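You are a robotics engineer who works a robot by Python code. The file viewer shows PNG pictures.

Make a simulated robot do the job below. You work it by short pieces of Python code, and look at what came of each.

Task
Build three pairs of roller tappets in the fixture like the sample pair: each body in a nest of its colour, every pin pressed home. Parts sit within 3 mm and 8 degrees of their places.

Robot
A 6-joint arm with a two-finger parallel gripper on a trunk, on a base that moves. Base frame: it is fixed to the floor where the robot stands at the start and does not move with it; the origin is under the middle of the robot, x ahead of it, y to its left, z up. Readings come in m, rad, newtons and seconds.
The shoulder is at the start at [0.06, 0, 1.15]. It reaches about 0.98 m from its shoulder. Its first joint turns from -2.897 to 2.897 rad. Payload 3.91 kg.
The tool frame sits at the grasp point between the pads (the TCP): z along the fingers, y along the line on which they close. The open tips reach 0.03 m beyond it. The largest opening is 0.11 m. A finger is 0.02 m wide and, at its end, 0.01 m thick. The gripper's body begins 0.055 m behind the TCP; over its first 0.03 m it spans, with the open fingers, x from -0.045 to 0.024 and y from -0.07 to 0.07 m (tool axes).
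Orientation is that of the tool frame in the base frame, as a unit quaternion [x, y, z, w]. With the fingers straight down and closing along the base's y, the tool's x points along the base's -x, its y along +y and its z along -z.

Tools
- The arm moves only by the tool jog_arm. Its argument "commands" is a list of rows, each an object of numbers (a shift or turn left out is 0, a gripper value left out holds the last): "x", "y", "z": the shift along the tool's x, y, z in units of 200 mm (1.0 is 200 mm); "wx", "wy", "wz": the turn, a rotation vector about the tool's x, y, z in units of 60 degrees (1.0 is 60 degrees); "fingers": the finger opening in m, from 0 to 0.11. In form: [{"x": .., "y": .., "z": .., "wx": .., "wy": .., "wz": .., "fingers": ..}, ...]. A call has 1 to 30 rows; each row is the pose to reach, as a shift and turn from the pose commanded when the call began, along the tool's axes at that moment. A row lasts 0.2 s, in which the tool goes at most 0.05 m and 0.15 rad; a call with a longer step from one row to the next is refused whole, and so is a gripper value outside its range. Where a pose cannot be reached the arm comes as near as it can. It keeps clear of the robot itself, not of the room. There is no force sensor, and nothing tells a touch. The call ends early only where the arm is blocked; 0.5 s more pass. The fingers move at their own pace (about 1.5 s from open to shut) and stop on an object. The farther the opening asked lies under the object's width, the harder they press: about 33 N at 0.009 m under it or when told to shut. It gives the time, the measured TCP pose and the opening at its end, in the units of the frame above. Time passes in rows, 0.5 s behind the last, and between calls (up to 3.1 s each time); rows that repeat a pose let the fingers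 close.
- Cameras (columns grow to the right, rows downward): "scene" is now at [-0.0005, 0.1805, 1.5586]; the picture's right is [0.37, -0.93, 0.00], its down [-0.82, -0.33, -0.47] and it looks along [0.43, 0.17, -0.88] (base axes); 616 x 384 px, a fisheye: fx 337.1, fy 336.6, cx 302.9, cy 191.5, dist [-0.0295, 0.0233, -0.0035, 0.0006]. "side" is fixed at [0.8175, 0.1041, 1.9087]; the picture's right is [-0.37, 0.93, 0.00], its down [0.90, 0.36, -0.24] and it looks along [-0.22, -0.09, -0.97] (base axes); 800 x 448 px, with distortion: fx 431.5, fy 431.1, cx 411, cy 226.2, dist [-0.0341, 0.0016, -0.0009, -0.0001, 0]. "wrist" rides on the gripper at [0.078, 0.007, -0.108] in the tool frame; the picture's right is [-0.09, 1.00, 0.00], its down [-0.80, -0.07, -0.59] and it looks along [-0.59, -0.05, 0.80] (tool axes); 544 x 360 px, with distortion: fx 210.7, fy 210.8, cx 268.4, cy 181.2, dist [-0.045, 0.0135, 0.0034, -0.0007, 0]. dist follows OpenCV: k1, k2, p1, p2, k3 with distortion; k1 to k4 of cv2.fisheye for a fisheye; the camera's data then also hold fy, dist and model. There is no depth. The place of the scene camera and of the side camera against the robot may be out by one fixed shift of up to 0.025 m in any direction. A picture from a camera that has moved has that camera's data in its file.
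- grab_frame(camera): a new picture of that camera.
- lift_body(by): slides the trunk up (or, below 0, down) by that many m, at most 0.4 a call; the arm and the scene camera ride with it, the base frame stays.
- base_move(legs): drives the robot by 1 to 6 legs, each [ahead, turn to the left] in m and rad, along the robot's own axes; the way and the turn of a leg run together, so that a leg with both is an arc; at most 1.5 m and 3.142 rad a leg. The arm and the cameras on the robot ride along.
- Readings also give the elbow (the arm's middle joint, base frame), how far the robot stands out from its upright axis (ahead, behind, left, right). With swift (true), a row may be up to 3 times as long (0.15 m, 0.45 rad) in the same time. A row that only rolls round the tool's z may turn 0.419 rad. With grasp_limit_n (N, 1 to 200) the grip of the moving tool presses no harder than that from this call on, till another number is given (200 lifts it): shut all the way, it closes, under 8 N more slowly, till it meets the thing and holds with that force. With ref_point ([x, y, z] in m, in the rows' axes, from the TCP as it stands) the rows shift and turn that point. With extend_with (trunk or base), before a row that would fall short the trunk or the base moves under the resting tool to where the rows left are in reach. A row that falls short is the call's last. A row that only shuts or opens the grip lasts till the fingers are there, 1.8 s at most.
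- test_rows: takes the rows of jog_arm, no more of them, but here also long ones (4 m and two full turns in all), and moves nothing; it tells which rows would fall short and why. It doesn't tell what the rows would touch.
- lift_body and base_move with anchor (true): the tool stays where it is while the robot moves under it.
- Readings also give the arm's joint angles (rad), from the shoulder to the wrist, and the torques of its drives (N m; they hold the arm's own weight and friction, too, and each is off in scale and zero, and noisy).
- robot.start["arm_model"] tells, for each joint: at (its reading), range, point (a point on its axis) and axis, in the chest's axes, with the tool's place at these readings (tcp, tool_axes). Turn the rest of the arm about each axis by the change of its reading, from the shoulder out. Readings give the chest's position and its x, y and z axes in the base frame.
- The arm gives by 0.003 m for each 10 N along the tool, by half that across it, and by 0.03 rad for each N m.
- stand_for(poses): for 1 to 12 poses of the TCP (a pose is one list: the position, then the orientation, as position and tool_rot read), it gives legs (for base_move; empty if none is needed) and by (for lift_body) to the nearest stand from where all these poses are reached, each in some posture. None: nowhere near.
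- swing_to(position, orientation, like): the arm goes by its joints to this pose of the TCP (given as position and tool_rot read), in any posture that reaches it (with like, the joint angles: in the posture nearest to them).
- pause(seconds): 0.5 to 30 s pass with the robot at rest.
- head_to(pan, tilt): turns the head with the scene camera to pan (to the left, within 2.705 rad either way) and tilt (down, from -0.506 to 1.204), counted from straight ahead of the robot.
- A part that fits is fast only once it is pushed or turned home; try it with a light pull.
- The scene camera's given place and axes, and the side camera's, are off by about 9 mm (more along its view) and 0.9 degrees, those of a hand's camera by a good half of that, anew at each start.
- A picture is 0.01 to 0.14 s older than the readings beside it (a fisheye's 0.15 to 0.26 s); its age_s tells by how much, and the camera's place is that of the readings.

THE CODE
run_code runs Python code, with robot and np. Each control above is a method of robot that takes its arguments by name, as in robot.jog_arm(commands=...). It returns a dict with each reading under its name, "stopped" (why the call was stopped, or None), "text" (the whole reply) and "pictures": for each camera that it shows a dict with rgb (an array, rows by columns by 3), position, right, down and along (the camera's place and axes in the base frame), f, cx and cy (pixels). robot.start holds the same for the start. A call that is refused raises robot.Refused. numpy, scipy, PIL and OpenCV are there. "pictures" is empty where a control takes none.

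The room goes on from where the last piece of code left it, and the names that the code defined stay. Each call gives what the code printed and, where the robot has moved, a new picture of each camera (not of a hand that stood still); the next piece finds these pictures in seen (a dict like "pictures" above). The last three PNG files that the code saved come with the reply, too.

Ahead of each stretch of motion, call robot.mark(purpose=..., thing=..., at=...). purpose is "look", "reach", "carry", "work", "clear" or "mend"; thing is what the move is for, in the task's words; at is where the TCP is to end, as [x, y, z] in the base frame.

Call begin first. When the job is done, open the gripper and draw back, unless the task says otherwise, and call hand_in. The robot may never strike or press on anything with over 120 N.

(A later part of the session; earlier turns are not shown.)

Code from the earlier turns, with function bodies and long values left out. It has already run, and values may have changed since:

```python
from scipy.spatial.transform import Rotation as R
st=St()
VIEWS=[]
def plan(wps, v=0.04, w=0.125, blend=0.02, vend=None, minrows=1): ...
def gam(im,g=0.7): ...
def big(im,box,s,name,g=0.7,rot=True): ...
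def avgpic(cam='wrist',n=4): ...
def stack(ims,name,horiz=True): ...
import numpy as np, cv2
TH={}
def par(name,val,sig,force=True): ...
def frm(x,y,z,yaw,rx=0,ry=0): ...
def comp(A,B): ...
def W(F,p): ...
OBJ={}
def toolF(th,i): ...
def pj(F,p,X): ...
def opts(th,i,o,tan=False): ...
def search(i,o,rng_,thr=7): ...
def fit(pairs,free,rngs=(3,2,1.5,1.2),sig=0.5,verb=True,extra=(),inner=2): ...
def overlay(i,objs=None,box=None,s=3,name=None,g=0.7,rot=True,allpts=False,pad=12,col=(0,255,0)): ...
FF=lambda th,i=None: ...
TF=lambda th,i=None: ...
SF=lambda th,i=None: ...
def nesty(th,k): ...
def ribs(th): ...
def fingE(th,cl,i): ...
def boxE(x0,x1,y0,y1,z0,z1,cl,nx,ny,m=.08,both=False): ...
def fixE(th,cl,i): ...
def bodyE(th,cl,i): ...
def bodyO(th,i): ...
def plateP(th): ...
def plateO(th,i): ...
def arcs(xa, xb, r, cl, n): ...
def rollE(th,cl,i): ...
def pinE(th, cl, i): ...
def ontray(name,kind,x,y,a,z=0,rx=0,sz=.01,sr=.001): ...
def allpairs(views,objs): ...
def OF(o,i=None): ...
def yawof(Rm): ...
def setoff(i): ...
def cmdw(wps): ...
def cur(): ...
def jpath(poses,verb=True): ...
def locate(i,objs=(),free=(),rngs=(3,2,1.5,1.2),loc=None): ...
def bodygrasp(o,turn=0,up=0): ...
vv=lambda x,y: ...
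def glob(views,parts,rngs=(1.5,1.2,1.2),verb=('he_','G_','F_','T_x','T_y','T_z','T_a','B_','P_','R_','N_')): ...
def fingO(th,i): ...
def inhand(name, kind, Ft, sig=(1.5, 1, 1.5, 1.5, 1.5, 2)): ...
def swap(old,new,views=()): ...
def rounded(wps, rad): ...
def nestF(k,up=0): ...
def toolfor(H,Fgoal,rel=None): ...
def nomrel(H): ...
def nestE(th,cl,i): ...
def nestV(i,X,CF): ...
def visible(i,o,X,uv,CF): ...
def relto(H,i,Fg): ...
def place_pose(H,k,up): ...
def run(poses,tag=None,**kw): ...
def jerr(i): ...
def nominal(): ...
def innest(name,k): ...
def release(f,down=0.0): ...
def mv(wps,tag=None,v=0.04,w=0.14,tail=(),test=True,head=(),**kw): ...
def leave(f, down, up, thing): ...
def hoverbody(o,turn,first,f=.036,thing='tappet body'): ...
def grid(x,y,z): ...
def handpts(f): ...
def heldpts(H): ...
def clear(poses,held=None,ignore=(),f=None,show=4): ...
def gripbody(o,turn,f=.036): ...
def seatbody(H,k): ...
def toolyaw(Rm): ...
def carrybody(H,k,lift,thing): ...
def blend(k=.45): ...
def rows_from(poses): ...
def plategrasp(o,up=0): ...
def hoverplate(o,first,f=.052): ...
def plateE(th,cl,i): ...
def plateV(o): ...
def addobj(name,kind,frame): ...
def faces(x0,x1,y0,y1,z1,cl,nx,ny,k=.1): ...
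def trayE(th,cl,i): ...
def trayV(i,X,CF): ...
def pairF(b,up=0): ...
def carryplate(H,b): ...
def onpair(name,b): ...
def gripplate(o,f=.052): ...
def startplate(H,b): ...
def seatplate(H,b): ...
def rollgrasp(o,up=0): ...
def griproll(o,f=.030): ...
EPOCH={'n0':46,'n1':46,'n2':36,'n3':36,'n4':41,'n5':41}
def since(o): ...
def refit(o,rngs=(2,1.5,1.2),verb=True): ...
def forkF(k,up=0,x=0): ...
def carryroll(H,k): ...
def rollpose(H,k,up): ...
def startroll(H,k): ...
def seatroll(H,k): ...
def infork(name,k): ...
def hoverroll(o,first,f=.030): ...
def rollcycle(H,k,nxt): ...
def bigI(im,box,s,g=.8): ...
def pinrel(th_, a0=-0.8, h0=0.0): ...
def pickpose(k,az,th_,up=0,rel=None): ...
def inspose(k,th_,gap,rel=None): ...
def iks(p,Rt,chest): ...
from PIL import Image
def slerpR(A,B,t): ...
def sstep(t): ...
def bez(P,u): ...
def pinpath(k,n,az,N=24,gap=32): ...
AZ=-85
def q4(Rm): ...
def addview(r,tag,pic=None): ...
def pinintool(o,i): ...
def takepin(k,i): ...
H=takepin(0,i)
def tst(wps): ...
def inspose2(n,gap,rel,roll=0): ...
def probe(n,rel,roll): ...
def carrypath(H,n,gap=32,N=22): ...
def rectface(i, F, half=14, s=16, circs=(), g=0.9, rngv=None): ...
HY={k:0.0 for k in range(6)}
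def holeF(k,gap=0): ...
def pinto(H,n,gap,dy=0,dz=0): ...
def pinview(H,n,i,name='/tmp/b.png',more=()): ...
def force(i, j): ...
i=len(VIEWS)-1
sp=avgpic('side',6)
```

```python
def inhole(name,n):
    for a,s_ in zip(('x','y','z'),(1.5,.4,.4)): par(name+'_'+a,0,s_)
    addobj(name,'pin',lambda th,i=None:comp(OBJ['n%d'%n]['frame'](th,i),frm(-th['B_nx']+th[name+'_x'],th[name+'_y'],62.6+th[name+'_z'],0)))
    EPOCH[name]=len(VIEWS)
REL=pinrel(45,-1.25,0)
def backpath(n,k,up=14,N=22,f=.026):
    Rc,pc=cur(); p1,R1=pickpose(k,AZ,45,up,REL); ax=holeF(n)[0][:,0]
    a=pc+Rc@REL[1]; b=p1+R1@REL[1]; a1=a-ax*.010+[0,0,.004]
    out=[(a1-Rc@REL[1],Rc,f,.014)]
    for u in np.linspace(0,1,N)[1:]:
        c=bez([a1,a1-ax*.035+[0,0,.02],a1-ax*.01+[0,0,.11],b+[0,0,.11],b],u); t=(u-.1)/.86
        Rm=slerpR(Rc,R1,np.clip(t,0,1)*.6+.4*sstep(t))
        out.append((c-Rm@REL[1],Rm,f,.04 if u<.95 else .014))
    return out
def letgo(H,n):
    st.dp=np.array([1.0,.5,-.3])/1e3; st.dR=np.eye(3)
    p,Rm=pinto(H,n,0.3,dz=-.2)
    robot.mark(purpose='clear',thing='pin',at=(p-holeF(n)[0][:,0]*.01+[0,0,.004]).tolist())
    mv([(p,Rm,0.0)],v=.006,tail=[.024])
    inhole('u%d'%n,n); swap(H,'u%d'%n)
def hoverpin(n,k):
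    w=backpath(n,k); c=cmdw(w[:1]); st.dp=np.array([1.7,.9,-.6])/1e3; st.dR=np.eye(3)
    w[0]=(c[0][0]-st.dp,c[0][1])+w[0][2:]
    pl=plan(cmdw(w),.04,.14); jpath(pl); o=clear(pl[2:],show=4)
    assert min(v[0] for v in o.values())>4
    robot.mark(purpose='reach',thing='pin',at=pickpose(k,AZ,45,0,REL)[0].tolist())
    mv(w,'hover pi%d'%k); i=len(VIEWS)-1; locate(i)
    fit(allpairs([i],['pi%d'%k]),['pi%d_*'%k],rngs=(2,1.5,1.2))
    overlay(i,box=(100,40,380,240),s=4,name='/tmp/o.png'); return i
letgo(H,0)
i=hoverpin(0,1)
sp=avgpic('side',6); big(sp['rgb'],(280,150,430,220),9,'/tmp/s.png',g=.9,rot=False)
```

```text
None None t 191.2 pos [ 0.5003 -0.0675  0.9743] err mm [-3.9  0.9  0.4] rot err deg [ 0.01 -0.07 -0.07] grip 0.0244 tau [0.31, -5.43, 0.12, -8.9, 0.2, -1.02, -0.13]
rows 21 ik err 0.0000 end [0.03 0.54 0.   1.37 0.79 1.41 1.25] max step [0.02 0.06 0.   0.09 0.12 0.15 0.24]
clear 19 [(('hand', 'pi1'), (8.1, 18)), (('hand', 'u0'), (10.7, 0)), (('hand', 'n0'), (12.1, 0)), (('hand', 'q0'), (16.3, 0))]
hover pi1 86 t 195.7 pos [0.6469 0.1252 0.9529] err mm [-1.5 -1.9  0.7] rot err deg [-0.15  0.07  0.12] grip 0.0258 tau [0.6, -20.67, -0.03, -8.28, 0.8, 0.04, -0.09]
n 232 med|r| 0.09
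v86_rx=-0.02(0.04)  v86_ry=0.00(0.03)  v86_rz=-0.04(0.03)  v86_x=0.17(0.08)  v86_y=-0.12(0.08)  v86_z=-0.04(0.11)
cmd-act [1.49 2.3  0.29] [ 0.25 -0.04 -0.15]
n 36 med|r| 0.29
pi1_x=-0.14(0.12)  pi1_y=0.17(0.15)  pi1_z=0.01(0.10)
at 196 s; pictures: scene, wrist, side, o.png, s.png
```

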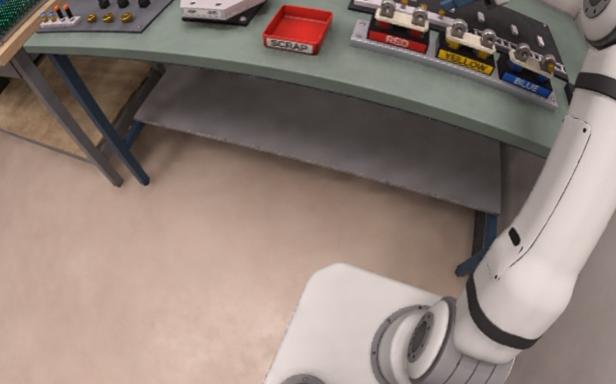

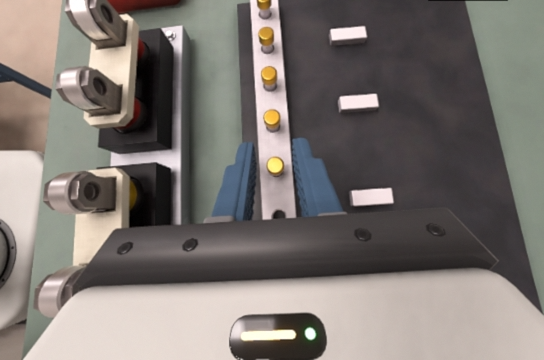

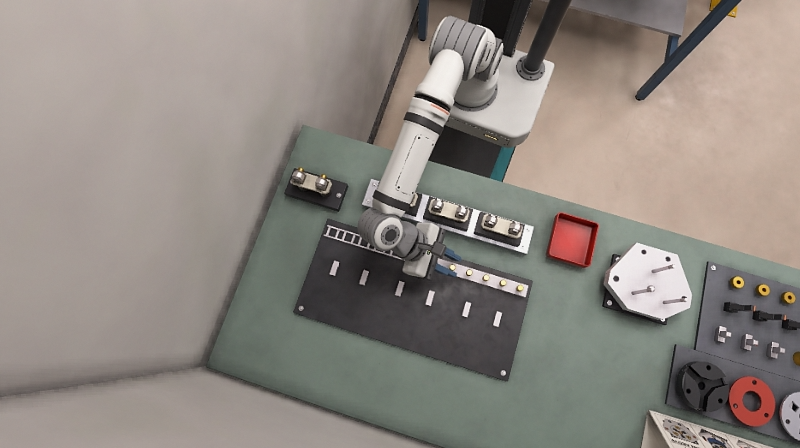

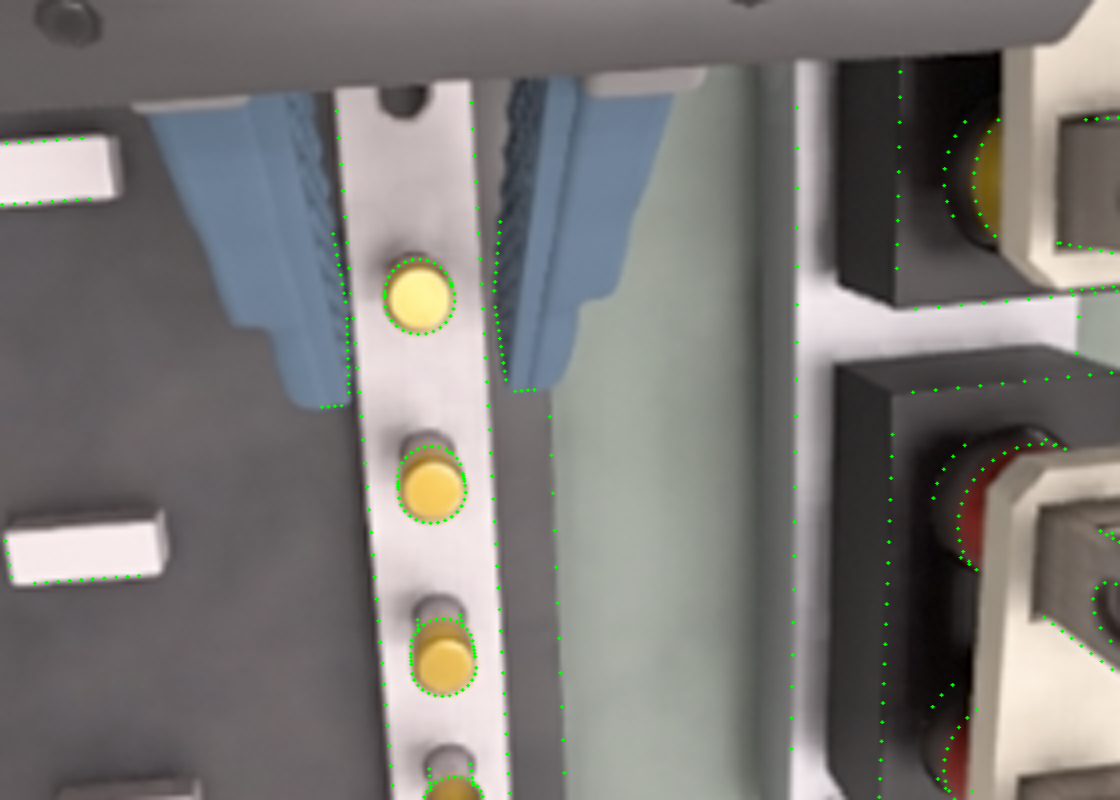

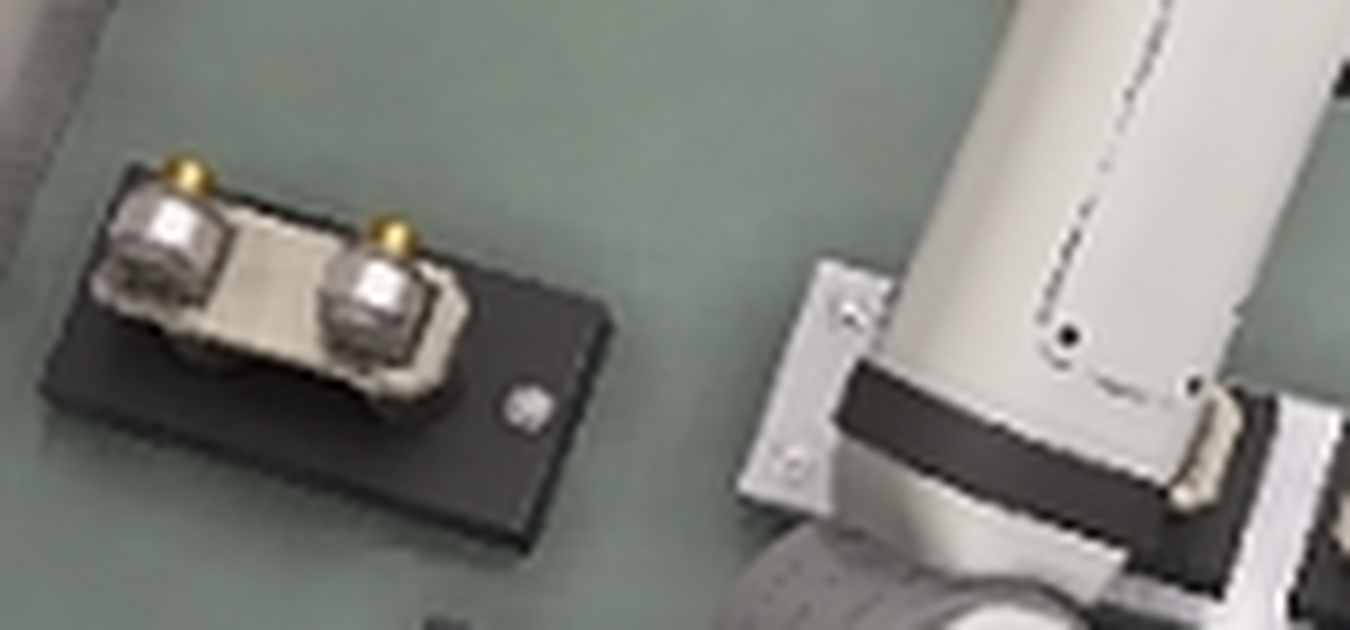

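```python
def grippin(k):
    st.dp=st.dp*.5+np.array([2,1.3,-.4])*.5e-3; st.dR=R.from_rotvec(R.from_matrix(st.dR).as_rotvec()*.5+np.radians([.1,-.06,0])).as_matrix()
    pg,Rg=pickpose(k,AZ,45,0,REL)
    mv([(pg,Rg,.026)],'grip pi%d'%k,v=.008,tail=[0.0])
    i=len(VIEWS)-1; locate(i)
    d=(W(toolF(TH,i),[-10,0,30.])-OF('pi%d'%k)[1])*1e3; print('corner U minus head underside',np.round(d,2))
    big(VIEWS[i]['pic']['rgb'],(235,120,325,200),6,'/tmp/g.png')
    return i,d
def carrypin(H,n):
    wps=carrypath(H,n); w=cmdw(wps[:1]); st.dp=np.array([.8,.7,-.5])/1e3; st.dR=np.eye(3); wps[0]=(w[0][0]-st.dp,w[0][1])+wps[0][2:]
    pl=plan(cmdw(wps),.04,.14); jpath(pl); o=clear(pl[2:],held=H,f=.0124,show=4)
    assert min(v[0] for k,v in o.items() if k[1] not in('tray','trayfloor','table'))>5
    robot.mark(purpose='carry',thing='pin',at=pinto(H,n,0)[0].tolist())
    mv(wps,'front n%d'%n); i=len(VIEWS)-1; locate(i)
    pinview(H,n,i,more=[n+1] if n<5 else []); overlay(i,box=(150,70,400,215),s=5,name='/tmp/o.png'); return i
i,d=grippin(1)
if abs(st.last['grip_width']-.0124)<.0006 and .2<d[2]<2.4 and abs(d[1])<1.6:
    H=takepin(1,i); i=carrypin(H,1)
```

```text
grip pi1 87 t 197.4 pos [0.6462 0.1258 0.9391] err mm [-2.2 -2.1  0.3] rot err deg [ 0.26 -0.14  0.32] grip 0.0125 tau [0.75, -20.16, -0.02, -8.46, 0.79, 0.21, -0.06]
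n 197 med|r| 0.11
v87_rx=-0.03(0.04)  v87_ry=-0.02(0.03)  v87_rz=-0.04(0.03)  v87_x=0.37(0.09)  v87_y=0.20(0.08)  v87_z=-0.20(0.10)
cmd-act [ 2.57  1.94 -0.  ] [-0.2   0.16 -0.23]
corner U minus head underside [-0.74  0.06  1.3 ]
Hpi1 rel [-11.02   0.    30.82] nominal [-10.88   0.    30.88]
rows 20 ik err 0.0000 end [ 0.12 -0.3   0.    2.34  0.42  0.36 -0.54] max step [0.02 0.07 0.   0.09 0.12 0.14 0.25]
clear 18 [(('held', 'n1'), (8.0, 17)), (('held', 'q0'), (10.7, 17)), (('held', 'tray'), (13.2, 0)), (('held', 'w1'), (13.4, 17))]
front n1 88 t 201.9 pos [ 0.4641 -0.0199  0.9745] err mm [-3.1 -2.2  0.9] rot err deg [0.06 0.14 0.22] grip 0.0124 tau [0.4, -3.6, 0.03, -9.43, 0.13, -0.8, -0.04]
n 227 med|r| 0.24
v88_rx=0.02(0.02)  v88_ry=-0.06(0.04)  v88_rz=-0.02(0.04)  v88_x=0.90(0.19)  v88_y=0.18(0.19)  v88_z=-0.43(0.12)
cmd-act [ 2.3   1.91 -0.65] [-0.06 -0.05 -0.16]
pin to hole (array([-33.61,  -0.97,   0.12]), array([0.06, 0.05, 0.16]))
at 203 s; pictures: scene, wrist, side, g.png, b.png, o.png
```

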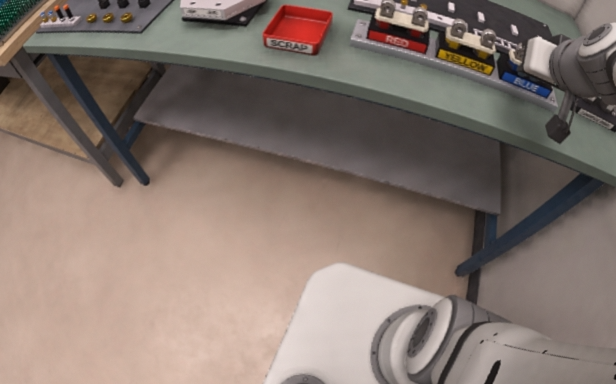

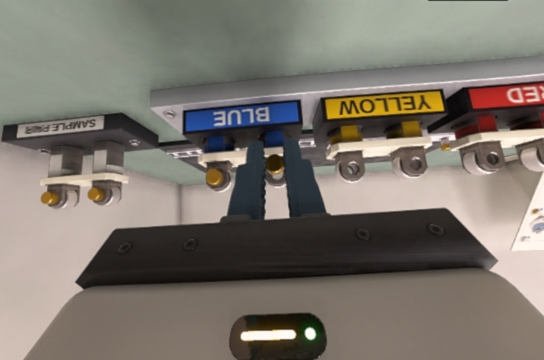

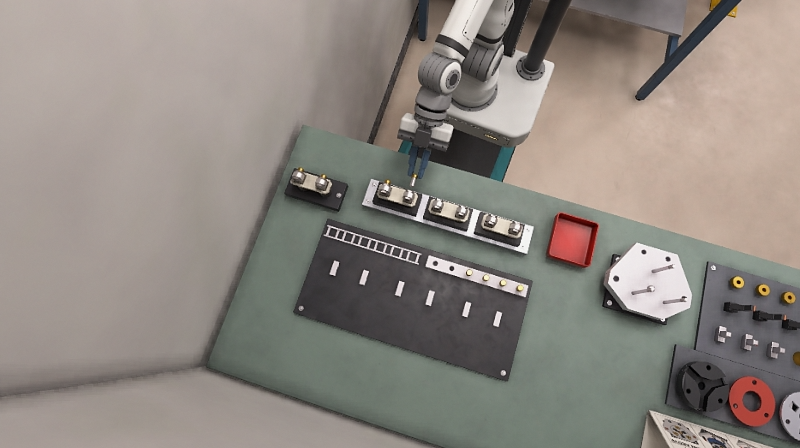

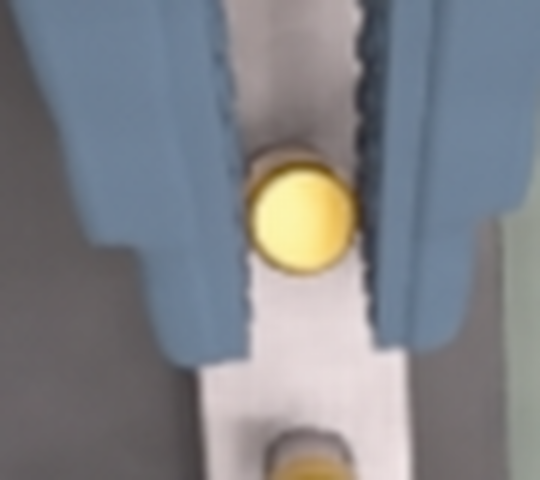

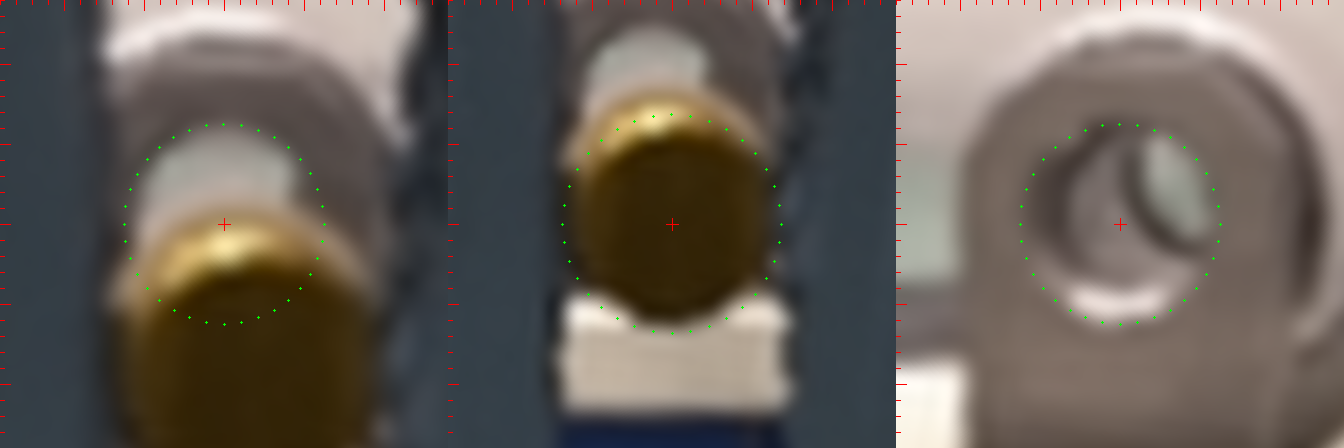

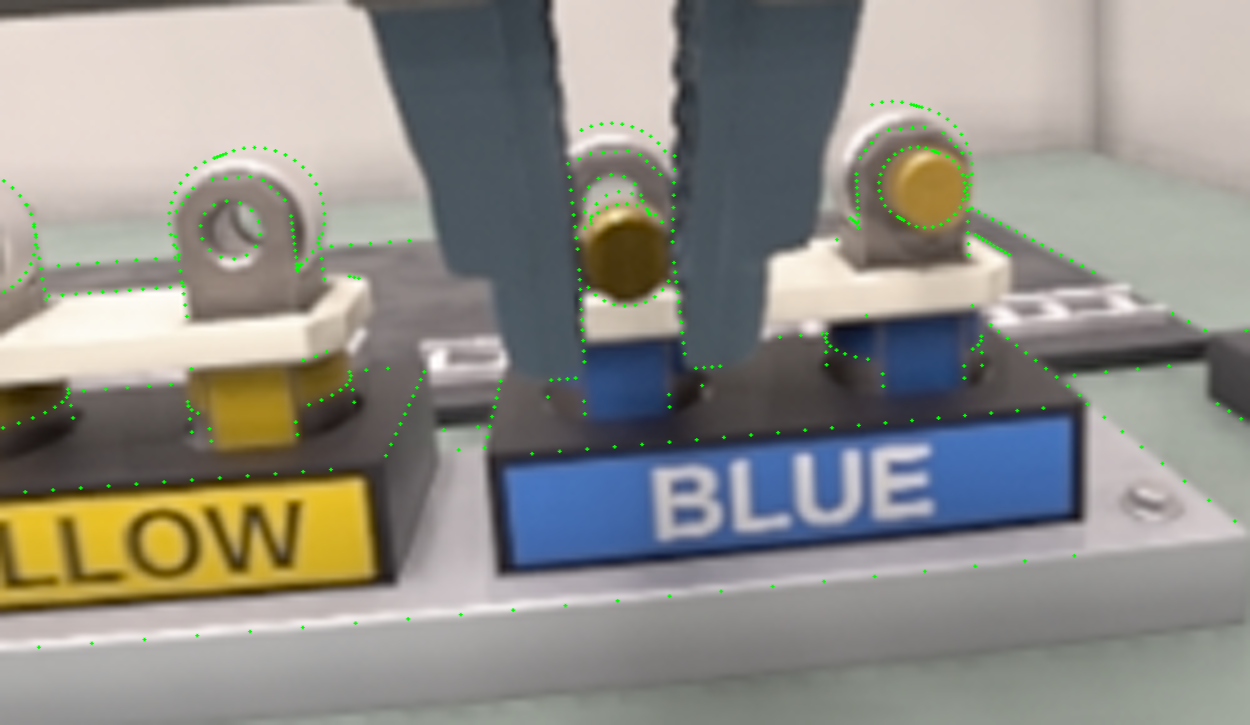

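```python
VIEWS[i]['pic']=avgpic(n=10)
def tipview(H,n,i,name='/tmp/t.png',rngv=(60,190)):
    Fp=OF(H,i); ax=Fp[0][:,0]; Fp=(holeF(n)[0],Fp[1])
    return [rectface(i,(Fp[0],Fp[1]+ax*a/1e3),half=10,s=22,circs=[(0,0,r_,(0,255,0))],rngv=rngv,g=1) for a,r_ in((20.5,5),(0,6.82))]
stack(tipview(H,1,i)+tipview('Hpi0',0,79)[:1],'/tmp/t.png')
sp=avgpic('side',8); big(sp['rgb'],(370,150,450,215),14,'/tmp/s.png',g=.9,rot=False)
```

```text
at 204 s; pictures: t.png, s.png
```

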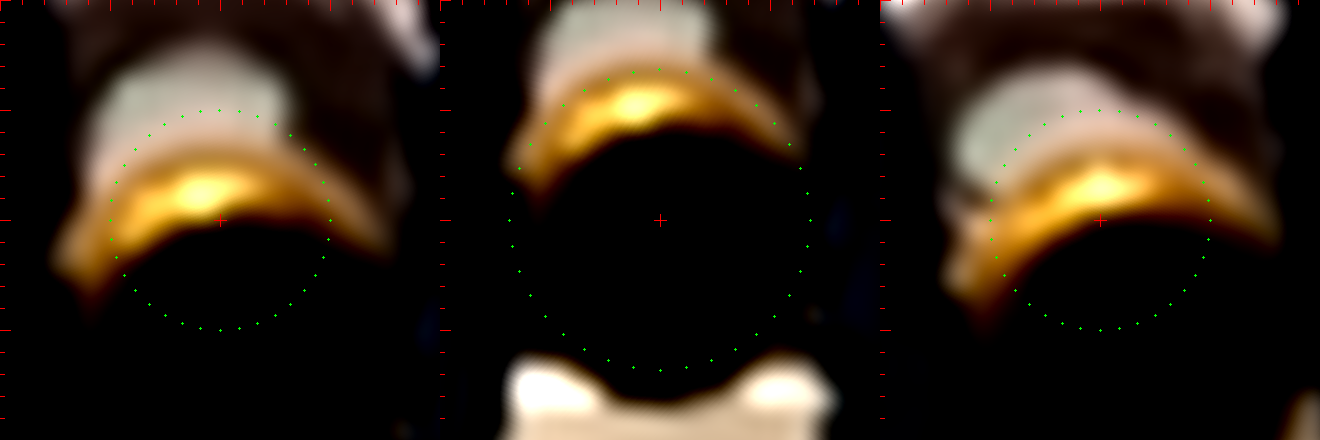

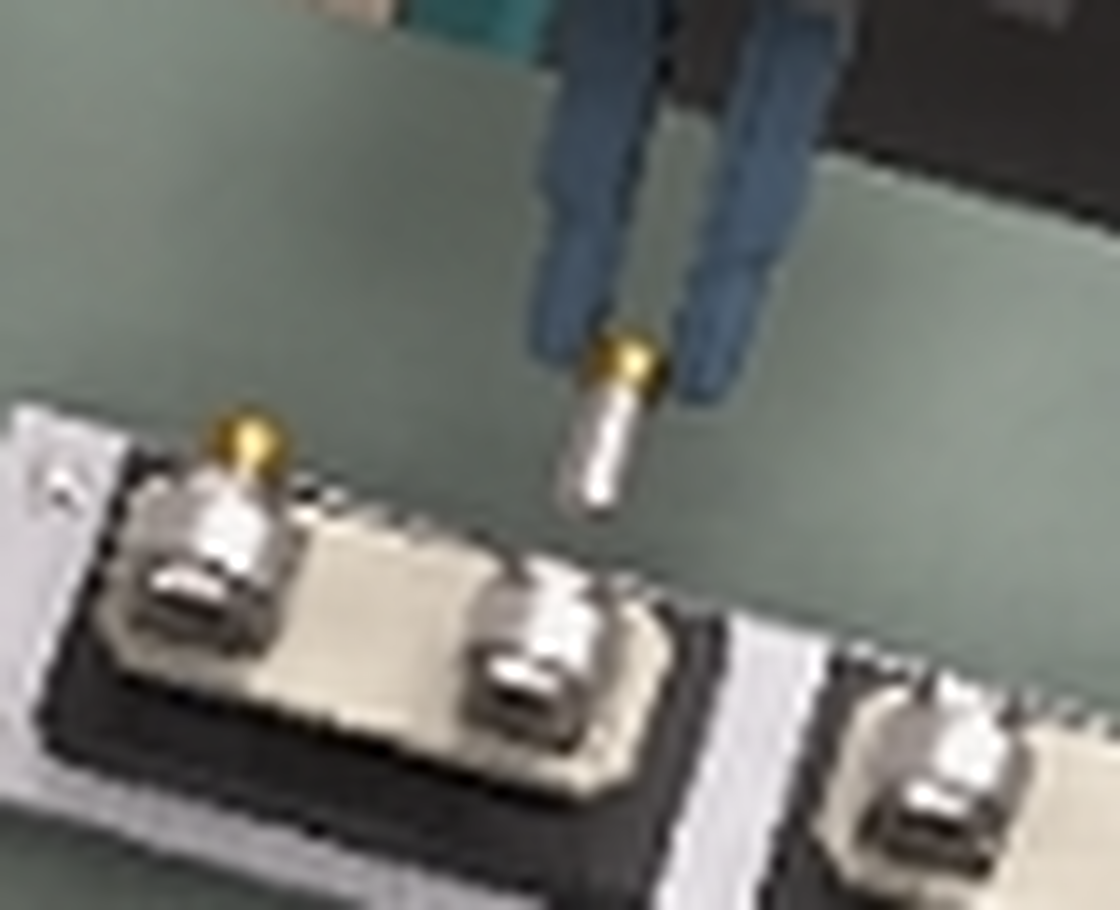

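```python
TH[H+'_a']=2.7; TH[H+'_y']=0.3
stack(tipview(H,1,i),'/tmp/t.png')
HY[1]=0.0; HY[2]=-.05
def startpin(H,n,gap=19.5):
    st.dp=st.dp*.5+np.array([1.2,.5,-1.1])*.5e-3; st.dR=R.from_rotvec(R.from_matrix(st.dR).as_rotvec()*.5).as_matrix()
    robot.mark(purpose='work',thing='pin',at=pinto(H,n,0)[0].tolist())
    mv([pinto(H,n,26)+(0.0,),pinto(H,n,gap)+(0.0,)],'start pin n%d'%n,v=.004,w=.03)
    i=len(VIEWS)-1; locate(i); pinview(H,n,i,more=[n+1] if n<5 else []); print('push',force(i,i-1)); return i
i=startpin(H,1)
```

```text
start pin n1 89 t 205.0 pos [ 0.4784 -0.0143  0.9744] err mm [-2.1  0.6  1.2] rot err deg [0.14 0.21 0.17] grip 0.0124 tau [0.88, -3.81, 0.14, -8.85, 0.09, -1.03, -0.06]
n 222 med|r| 0.23
v89_rx=-0.03(0.02)  v89_ry=-0.05(0.04)  v89_rz=-0.01(0.04)  v89_x=0.26(0.17)  v89_y=-0.29(0.16)  v89_z=-0.63(0.11)
cmd-act [ 1.86  0.77 -0.49] [-0.05 -0.11 -0.14]
pin to hole (array([-19.59,   0.48,  -0.43]), array([0.03, 0.08, 0.06]))
push [ 0.3 -1.3 -0.7]
at 206 s; pictures: scene, wrist, side, t.png, b.png
```

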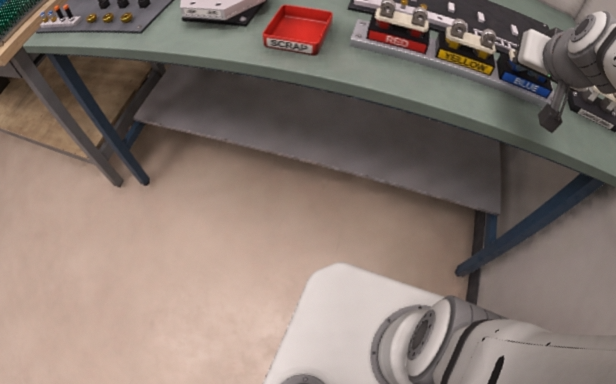

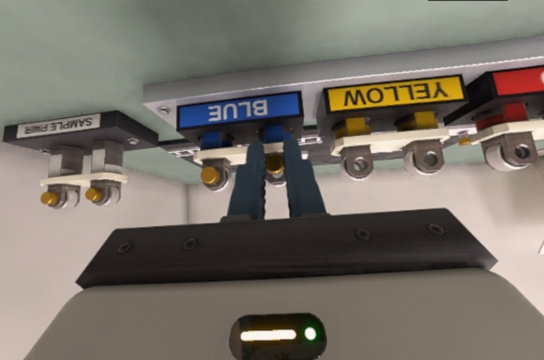

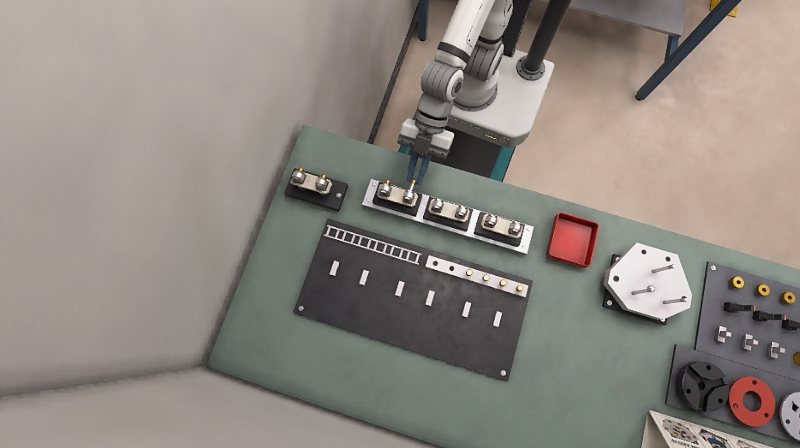

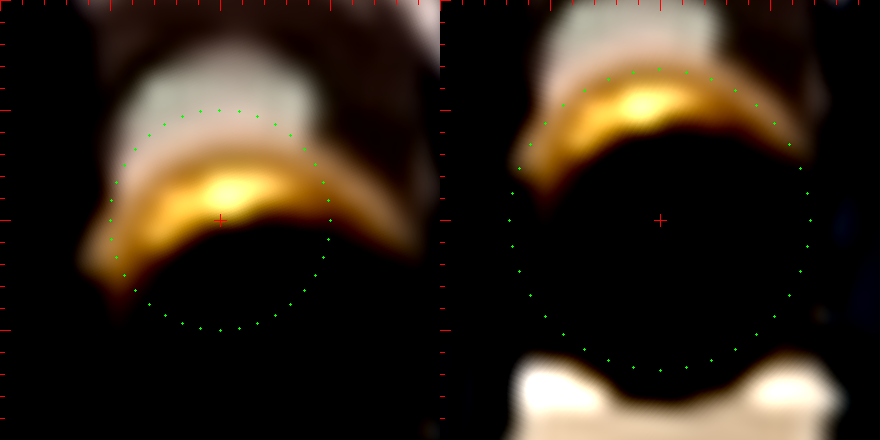

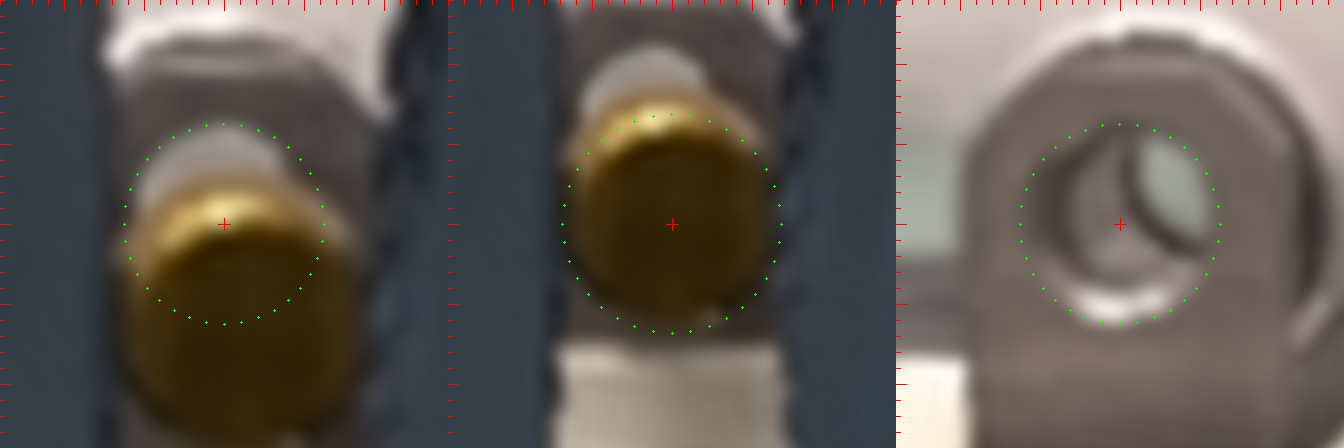

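```python
def sidecrop(n,s=10,half=(34,26)):
    c={0:(386,188),1:(410,195),2:(437,203),3:(462,211),4:(490,219),5:(515,227)}[n]
    sp=avgpic('side',4); x0,y0=c[0]-half[0],c[1]-half[1]-4
    return Image.fromarray(np.ascontiguousarray(cv2.resize(np.ascontiguousarray(gam(sp['rgb'][y0:y0+2*half[1],x0:x0+2*half[0]],.9)),None,fx=s,fy=s,interpolation=cv2.INTER_LANCZOS4)))
def presspin(H,n,i0,depth=10,dy=0,dz=0):
    free=st.dp.copy(),st.dR.copy()
    mv([pinto(H,n,18.5,dy,dz)+(0.0,.002),pinto(H,n,11,dy,dz)+(0.0,.004)],'feed pin n%d'%n,v=.004)
    i=len(VIEWS)-1; locate(i); t=relto(H,i,holeF(n))[0]; F=force(i,i0); print('fed',t,'push',F)
    if t[0]<-13.5 or F[0]>7: pinview(H,n,i); return i,False
    mv([pinto(H,n,-depth,dy,dz+.2)+(0.0,)],'press pin n%d'%n,v=.0045)
    i=len(VIEWS)-1; locate(i); t=relto(H,i,holeF(n))[0]; print('pressed',t,'push',force(i,i0)); a=sidecrop(n); pinview(H,n,i)
    if t[0]<2.6: a.save('/tmp/s.png'); return i,False
    st.dp=np.array([.3,.4,-.5])/1e3; st.dR=np.eye(3)
    mv([pinto(H,n,5.5)+(0.0,)],'pull pin n%d'%n,v=.007)
    i=len(VIEWS)-1; locate(i); t=relto(H,i,holeF(n))[0]; print('pulled',t,'push',force(i,i0)); stack([a,sidecrop(n)],'/tmp/s.png'); pinview(H,n,i,'/tmp/c.png')
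    return i,True
i,ok=presspin(H,1,i,dz=.2); print(ok)
```

```text
feed pin n1 90 t 207.9 pos [ 0.4857 -0.0151  0.9767] err mm [-3.4 -0.5  2.9] rot err deg [0.12 0.3  0.34] grip 0.0124 tau [1.14, -3.58, 0.15, -8.91, 0.2, -1.09, -0.15]
n 228 med|r| 0.25
v90_rx=-0.01(0.02)  v90_ry=-0.06(0.04)  v90_rz=0.01(0.04)  v90_x=0.36(0.16)  v90_y=0.16(0.15)  v90_z=-0.69(0.10)
cmd-act [ 2.5   0.75 -1.24] [-0.1  -0.18 -0.27]
fed [-11.64   0.16   0.92] push [ 0.6 -0.4 -0.3]
press pin n1 91 t 211.1 pos [ 0.5029 -0.0141  0.976 ] err mm [-7.7 -1.3  2.7] rot err deg [0.24 0.36 0.  ] grip 0.0125 tau [-0.54, -2.69, -0.14, -12.67, 0.38, -3.06, -0.02]
n 209 med|r| 0.23
v91_rx=-0.00(0.02)  v91_ry=-0.08(0.04)  v91_rz=0.02(0.04)  v91_x=-0.64(0.14)  v91_y=0.11(0.14)  v91_z=0.07(0.09)
cmd-act [ 8.51  1.27 -2.24] [-0.23 -0.32 -0.07]
pressed [ 3.92 -0.06  1.32] push [13.6  2.5 -0.1]
pin to hole (array([ 3.92, -0.06,  1.32]), array([ 0.14,  0.13, -0.21]))
pull pin n1 92 t 214.9 pos [ 0.4933 -0.0138  0.9737] err mm [0.3 0.7 0.1] rot err deg [-0.17 -0.29  0.21] grip 0.0125 tau [1.79, -4.49, 0.28, -6.98, 0.08, 0.09, -0.1]
n 220 med|r| 0.21
v92_rx=0.03(0.02)  v92_ry=-0.05(0.04)  v92_rz=-0.01(0.04)  v92_x=0.24(0.15)  v92_y=-0.06(0.15)  v92_z=0.03(0.10)
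cmd-act [-0.43 -0.15 -0.31] [ 0.12  0.35 -0.1 ]
pulled [-4.64  0.5  -0.01] push [-7.7 -1.5  0.4]
pin to hole (array([-4.64,  0.5 , -0.01]), array([-0.15, -0.33,  0.1 ]))
True
at 216 s; pictures: scene, wrist, side, b.png, s.png, c.png
```

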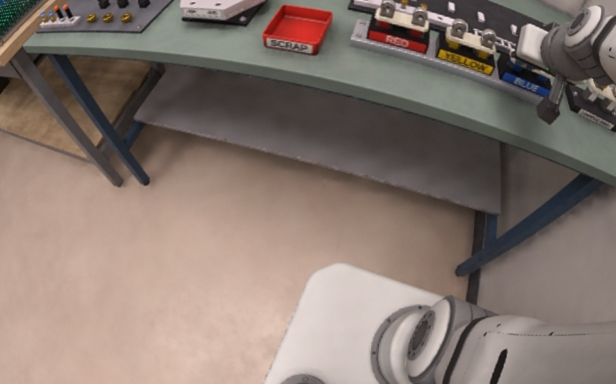

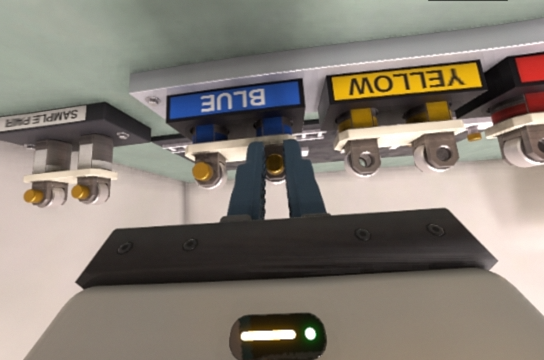

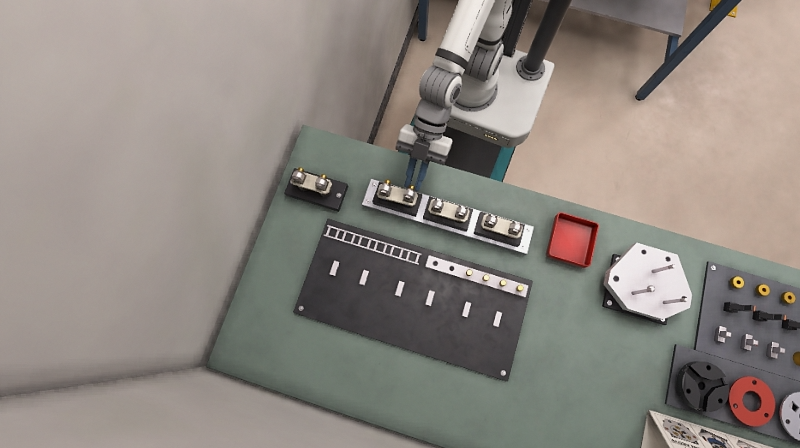

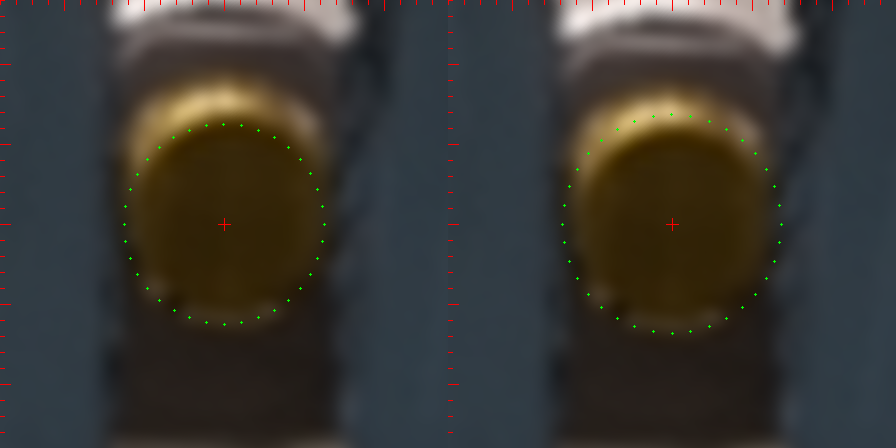

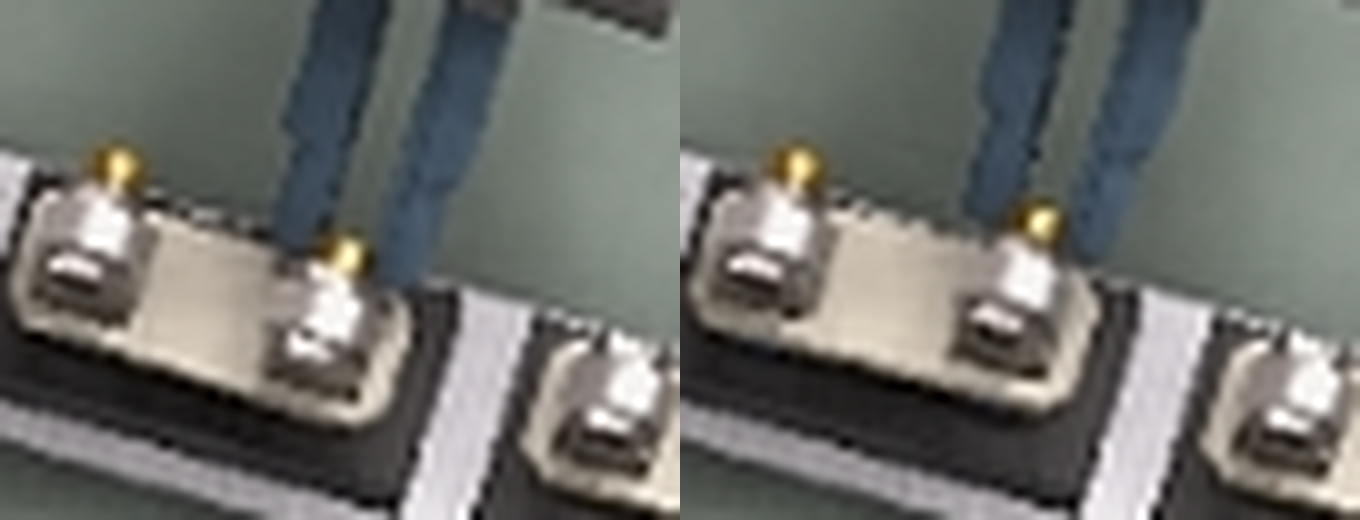

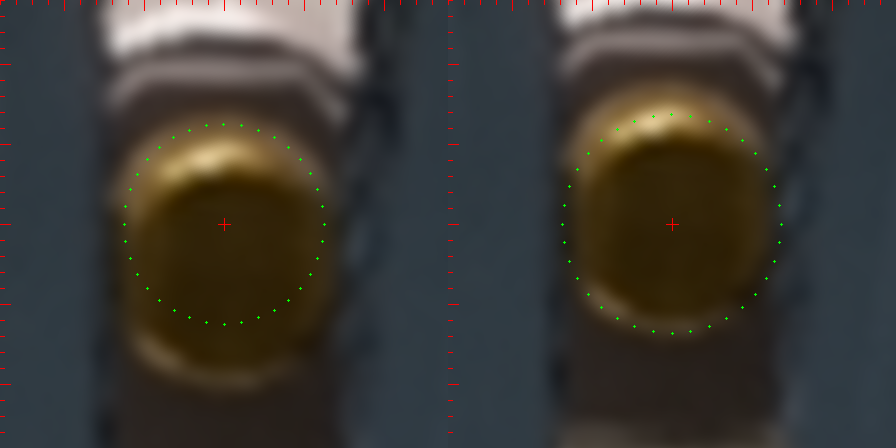

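```python
letgo(H,1)
i=hoverpin(1,2)
assert abs(TH['pi2_x'])<.8 and abs(TH['pi2_y'])<.8
i,d=grippin(2)
if abs(st.last['grip_width']-.0124)<.0006 and .2<d[2]<2.4 and abs(d[1])<1.6:
    H=takepin(2,i); i=carrypin(H,2); stack(tipview(H,2,i)+[sidecrop(2,8)],'/tmp/t.png')
```

```text
None None t 217.0 pos [ 0.4978 -0.0129  0.9741] err mm [-1.   1.1  0.5] rot err deg [-0.05 -0.03 -0.11] grip 0.0244 tau [0.55, -5.25, 0.12, -8.71, 0.08, -0.98, -0.06]
rows 20 ik err 0.0000 end [-0.04  0.53  0.    1.38  0.81  1.37  1.29] max step [0.02 0.07 0.   0.09 0.08 0.15 0.2 ]
clear 18 [(('hand', 'pi2'), (8.1, 17)), (('hand', 'u1'), (10.9, 0)), (('hand', 'n1'), (11.7, 0)), (('hand', 'w1'), (16.4, 0))]
hover pi2 93 t 221.4 pos [0.6459 0.1663 0.9543] err mm [ 0.8 -0.4  2.1] rot err deg [-0.15  0.13 -0.03] grip 0.0261 tau [0.69, -20.43, 0.25, -8.66, 0.71, 0.03, -0.12]
n 203 med|r| 0.10
v93_rx=0.03(0.04)  v93_ry=0.05(0.03)  v93_rz=-0.02(0.03)  v93_x=-0.29(0.08)  v93_y=0.18(0.09)  v93_z=-0.38(0.11)
cmd-act [ 0.95  0.28 -0.37] [ 0.12 -0.16  0.01]
n 35 med|r| 0.27
pi2_x=-0.04(0.12)  pi2_y=0.23(0.15)  pi2_z=0.01(0.10)
grip pi2 94 t 223.0 pos [0.6439 0.1661 0.9408] err mm [-0.9 -0.7  2.3] rot err deg [-0.11 -0.18  0.21] grip 0.0128 tau [0.4, -20.51, 0.29, -8.04, 0.83, 0.08, -0.12]
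n 179 med|r| 0.09
v94_rx=-0.00(0.04)  v94_ry=-0.04(0.03)  v94_rz=-0.07(0.03)  v94_x=0.39(0.09)  v94_y=0.15(0.08)  v94_z=-0.42(0.10)
cmd-act [ 0.9   0.84 -0.72] [ 0.14  0.19 -0.02]
corner U minus head underside [ 0.73 -0.04  1.58]
Hpi2 rel [-11.04   0.    31.19] nominal [-10.88   0.    30.88]
rows 20 ik err 0.0000 end [-0.15 -0.32  0.    2.35 -0.14  0.32  0.17] max step [0.02 0.07 0.   0.1  0.09 0.15 0.09]
clear 18 [(('held', 'n2'), (8.0, 17)), (('held', 'q1'), (10.7, 17)), (('held', 'tray'), (12.7, 0)), (('held', 'w2'), (13.4, 17))]
front n2 95 t 227.4 pos [0.4597 0.0513 0.977 ] err mm [-1.7  0.3  3.1] rot err deg [ 0.04 -0.18 -0.29] grip 0.0128 tau [0.45, -2.95, 0.23, -9.13, -0.02, -1.11, -0.08]
n 225 med|r| 0.23
v95_rx=-0.02(0.02)  v95_ry=-0.03(0.04)  v95_rz=-0.01(0.04)  v95_x=0.51(0.18)  v95_y=-0.23(0.20)  v95_z=-0.22(0.11)
cmd-act [ 2.05  1.19 -2.22] [0.04 0.13 0.33]
pin to hole (array([-33.26,  -0.56,   1.79]), array([-0.05, -0.13, -0.33]))
at 227 s; pictures: scene, wrist, side, b.png, o.png, t.png
```

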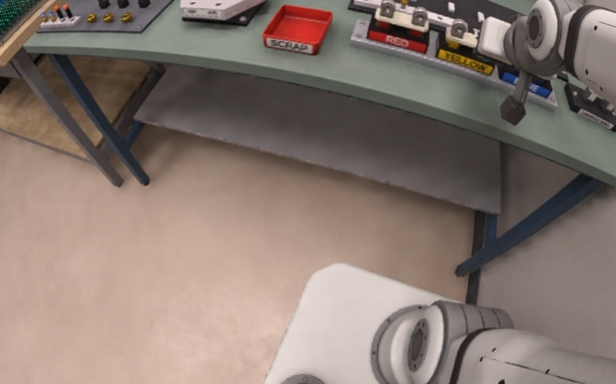

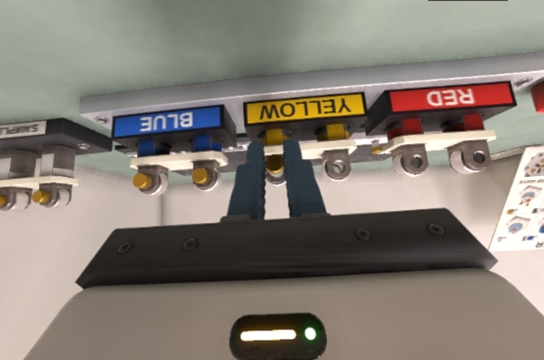

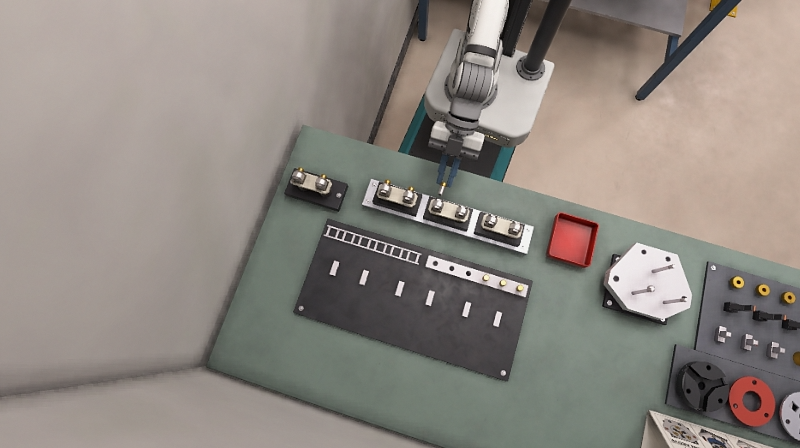

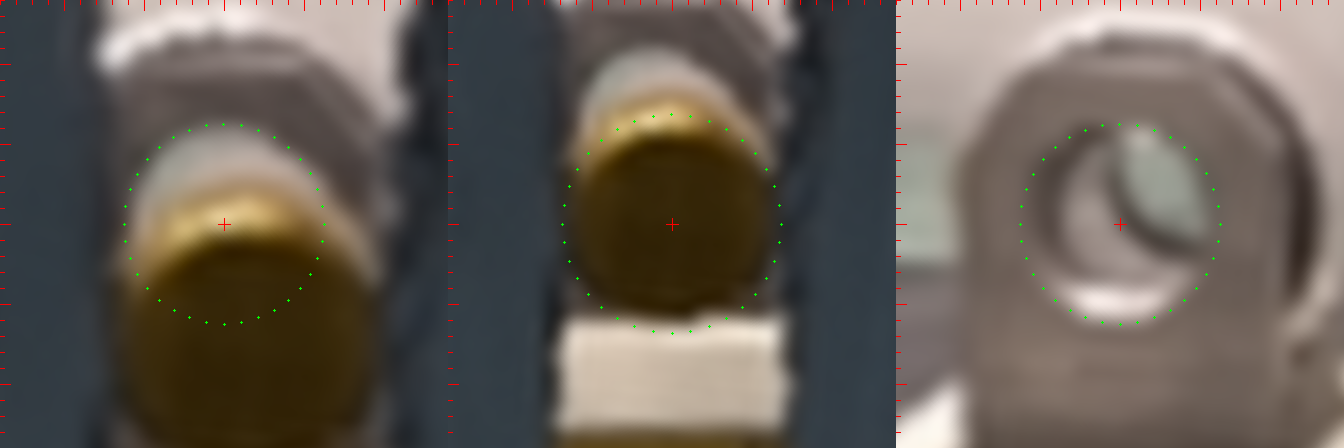

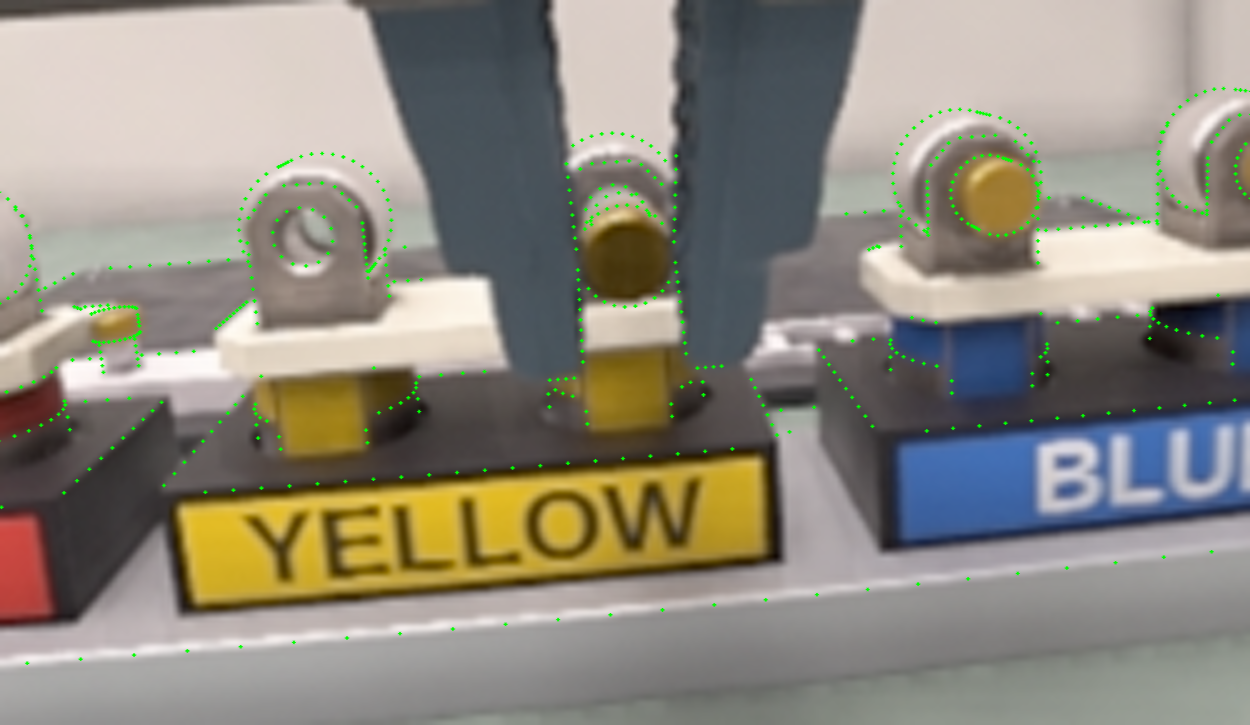

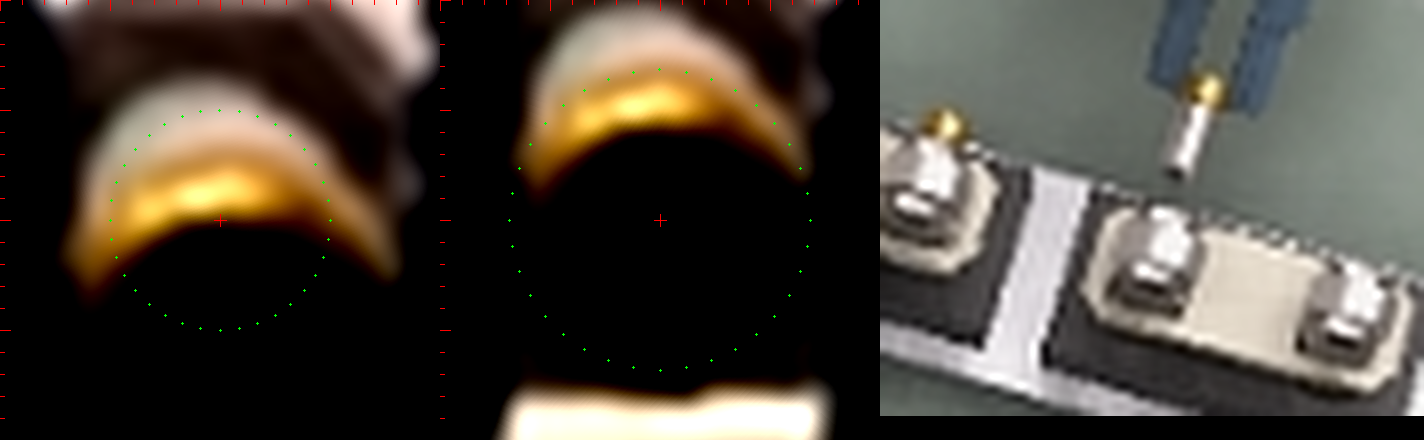

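```python
HY[3]=-.15
i=startpin(H,2)
t=relto(H,i,holeF(2))[0]
if abs(t[1])<1.0 and abs(t[2])<1.0 and force(i,i-1)[0]<4:
    i,ok=presspin(H,2,i); print(ok)
```

```text
start pin n2 96 t 228.8 pos [0.4733 0.0523 0.9728] err mm [-1.3  0.   0.1] rot err deg [ 0.   -0.14  0.16] grip 0.0128 tau [0.18, -3.52, -0.29, -9.15, 0.01, -1.13, -0.11]
n 216 med|r| 0.24
v96_rx=-0.01(0.02)  v96_ry=-0.06(0.04)  v96_rz=-0.04(0.04)  v96_x=0.18(0.17)  v96_y=-0.30(0.18)  v96_z=0.41(0.10)
cmd-act [ 1.85  1.16 -0.24] [ 0.03  0.2  -0.04]
pin to hole (array([-19.72,  -0.19,  -1.35]), array([-0.02, -0.14,  0.21]))
push [-1.2  0.5  0.8]
at 229 s; pictures: scene, wrist, side, b.png
```

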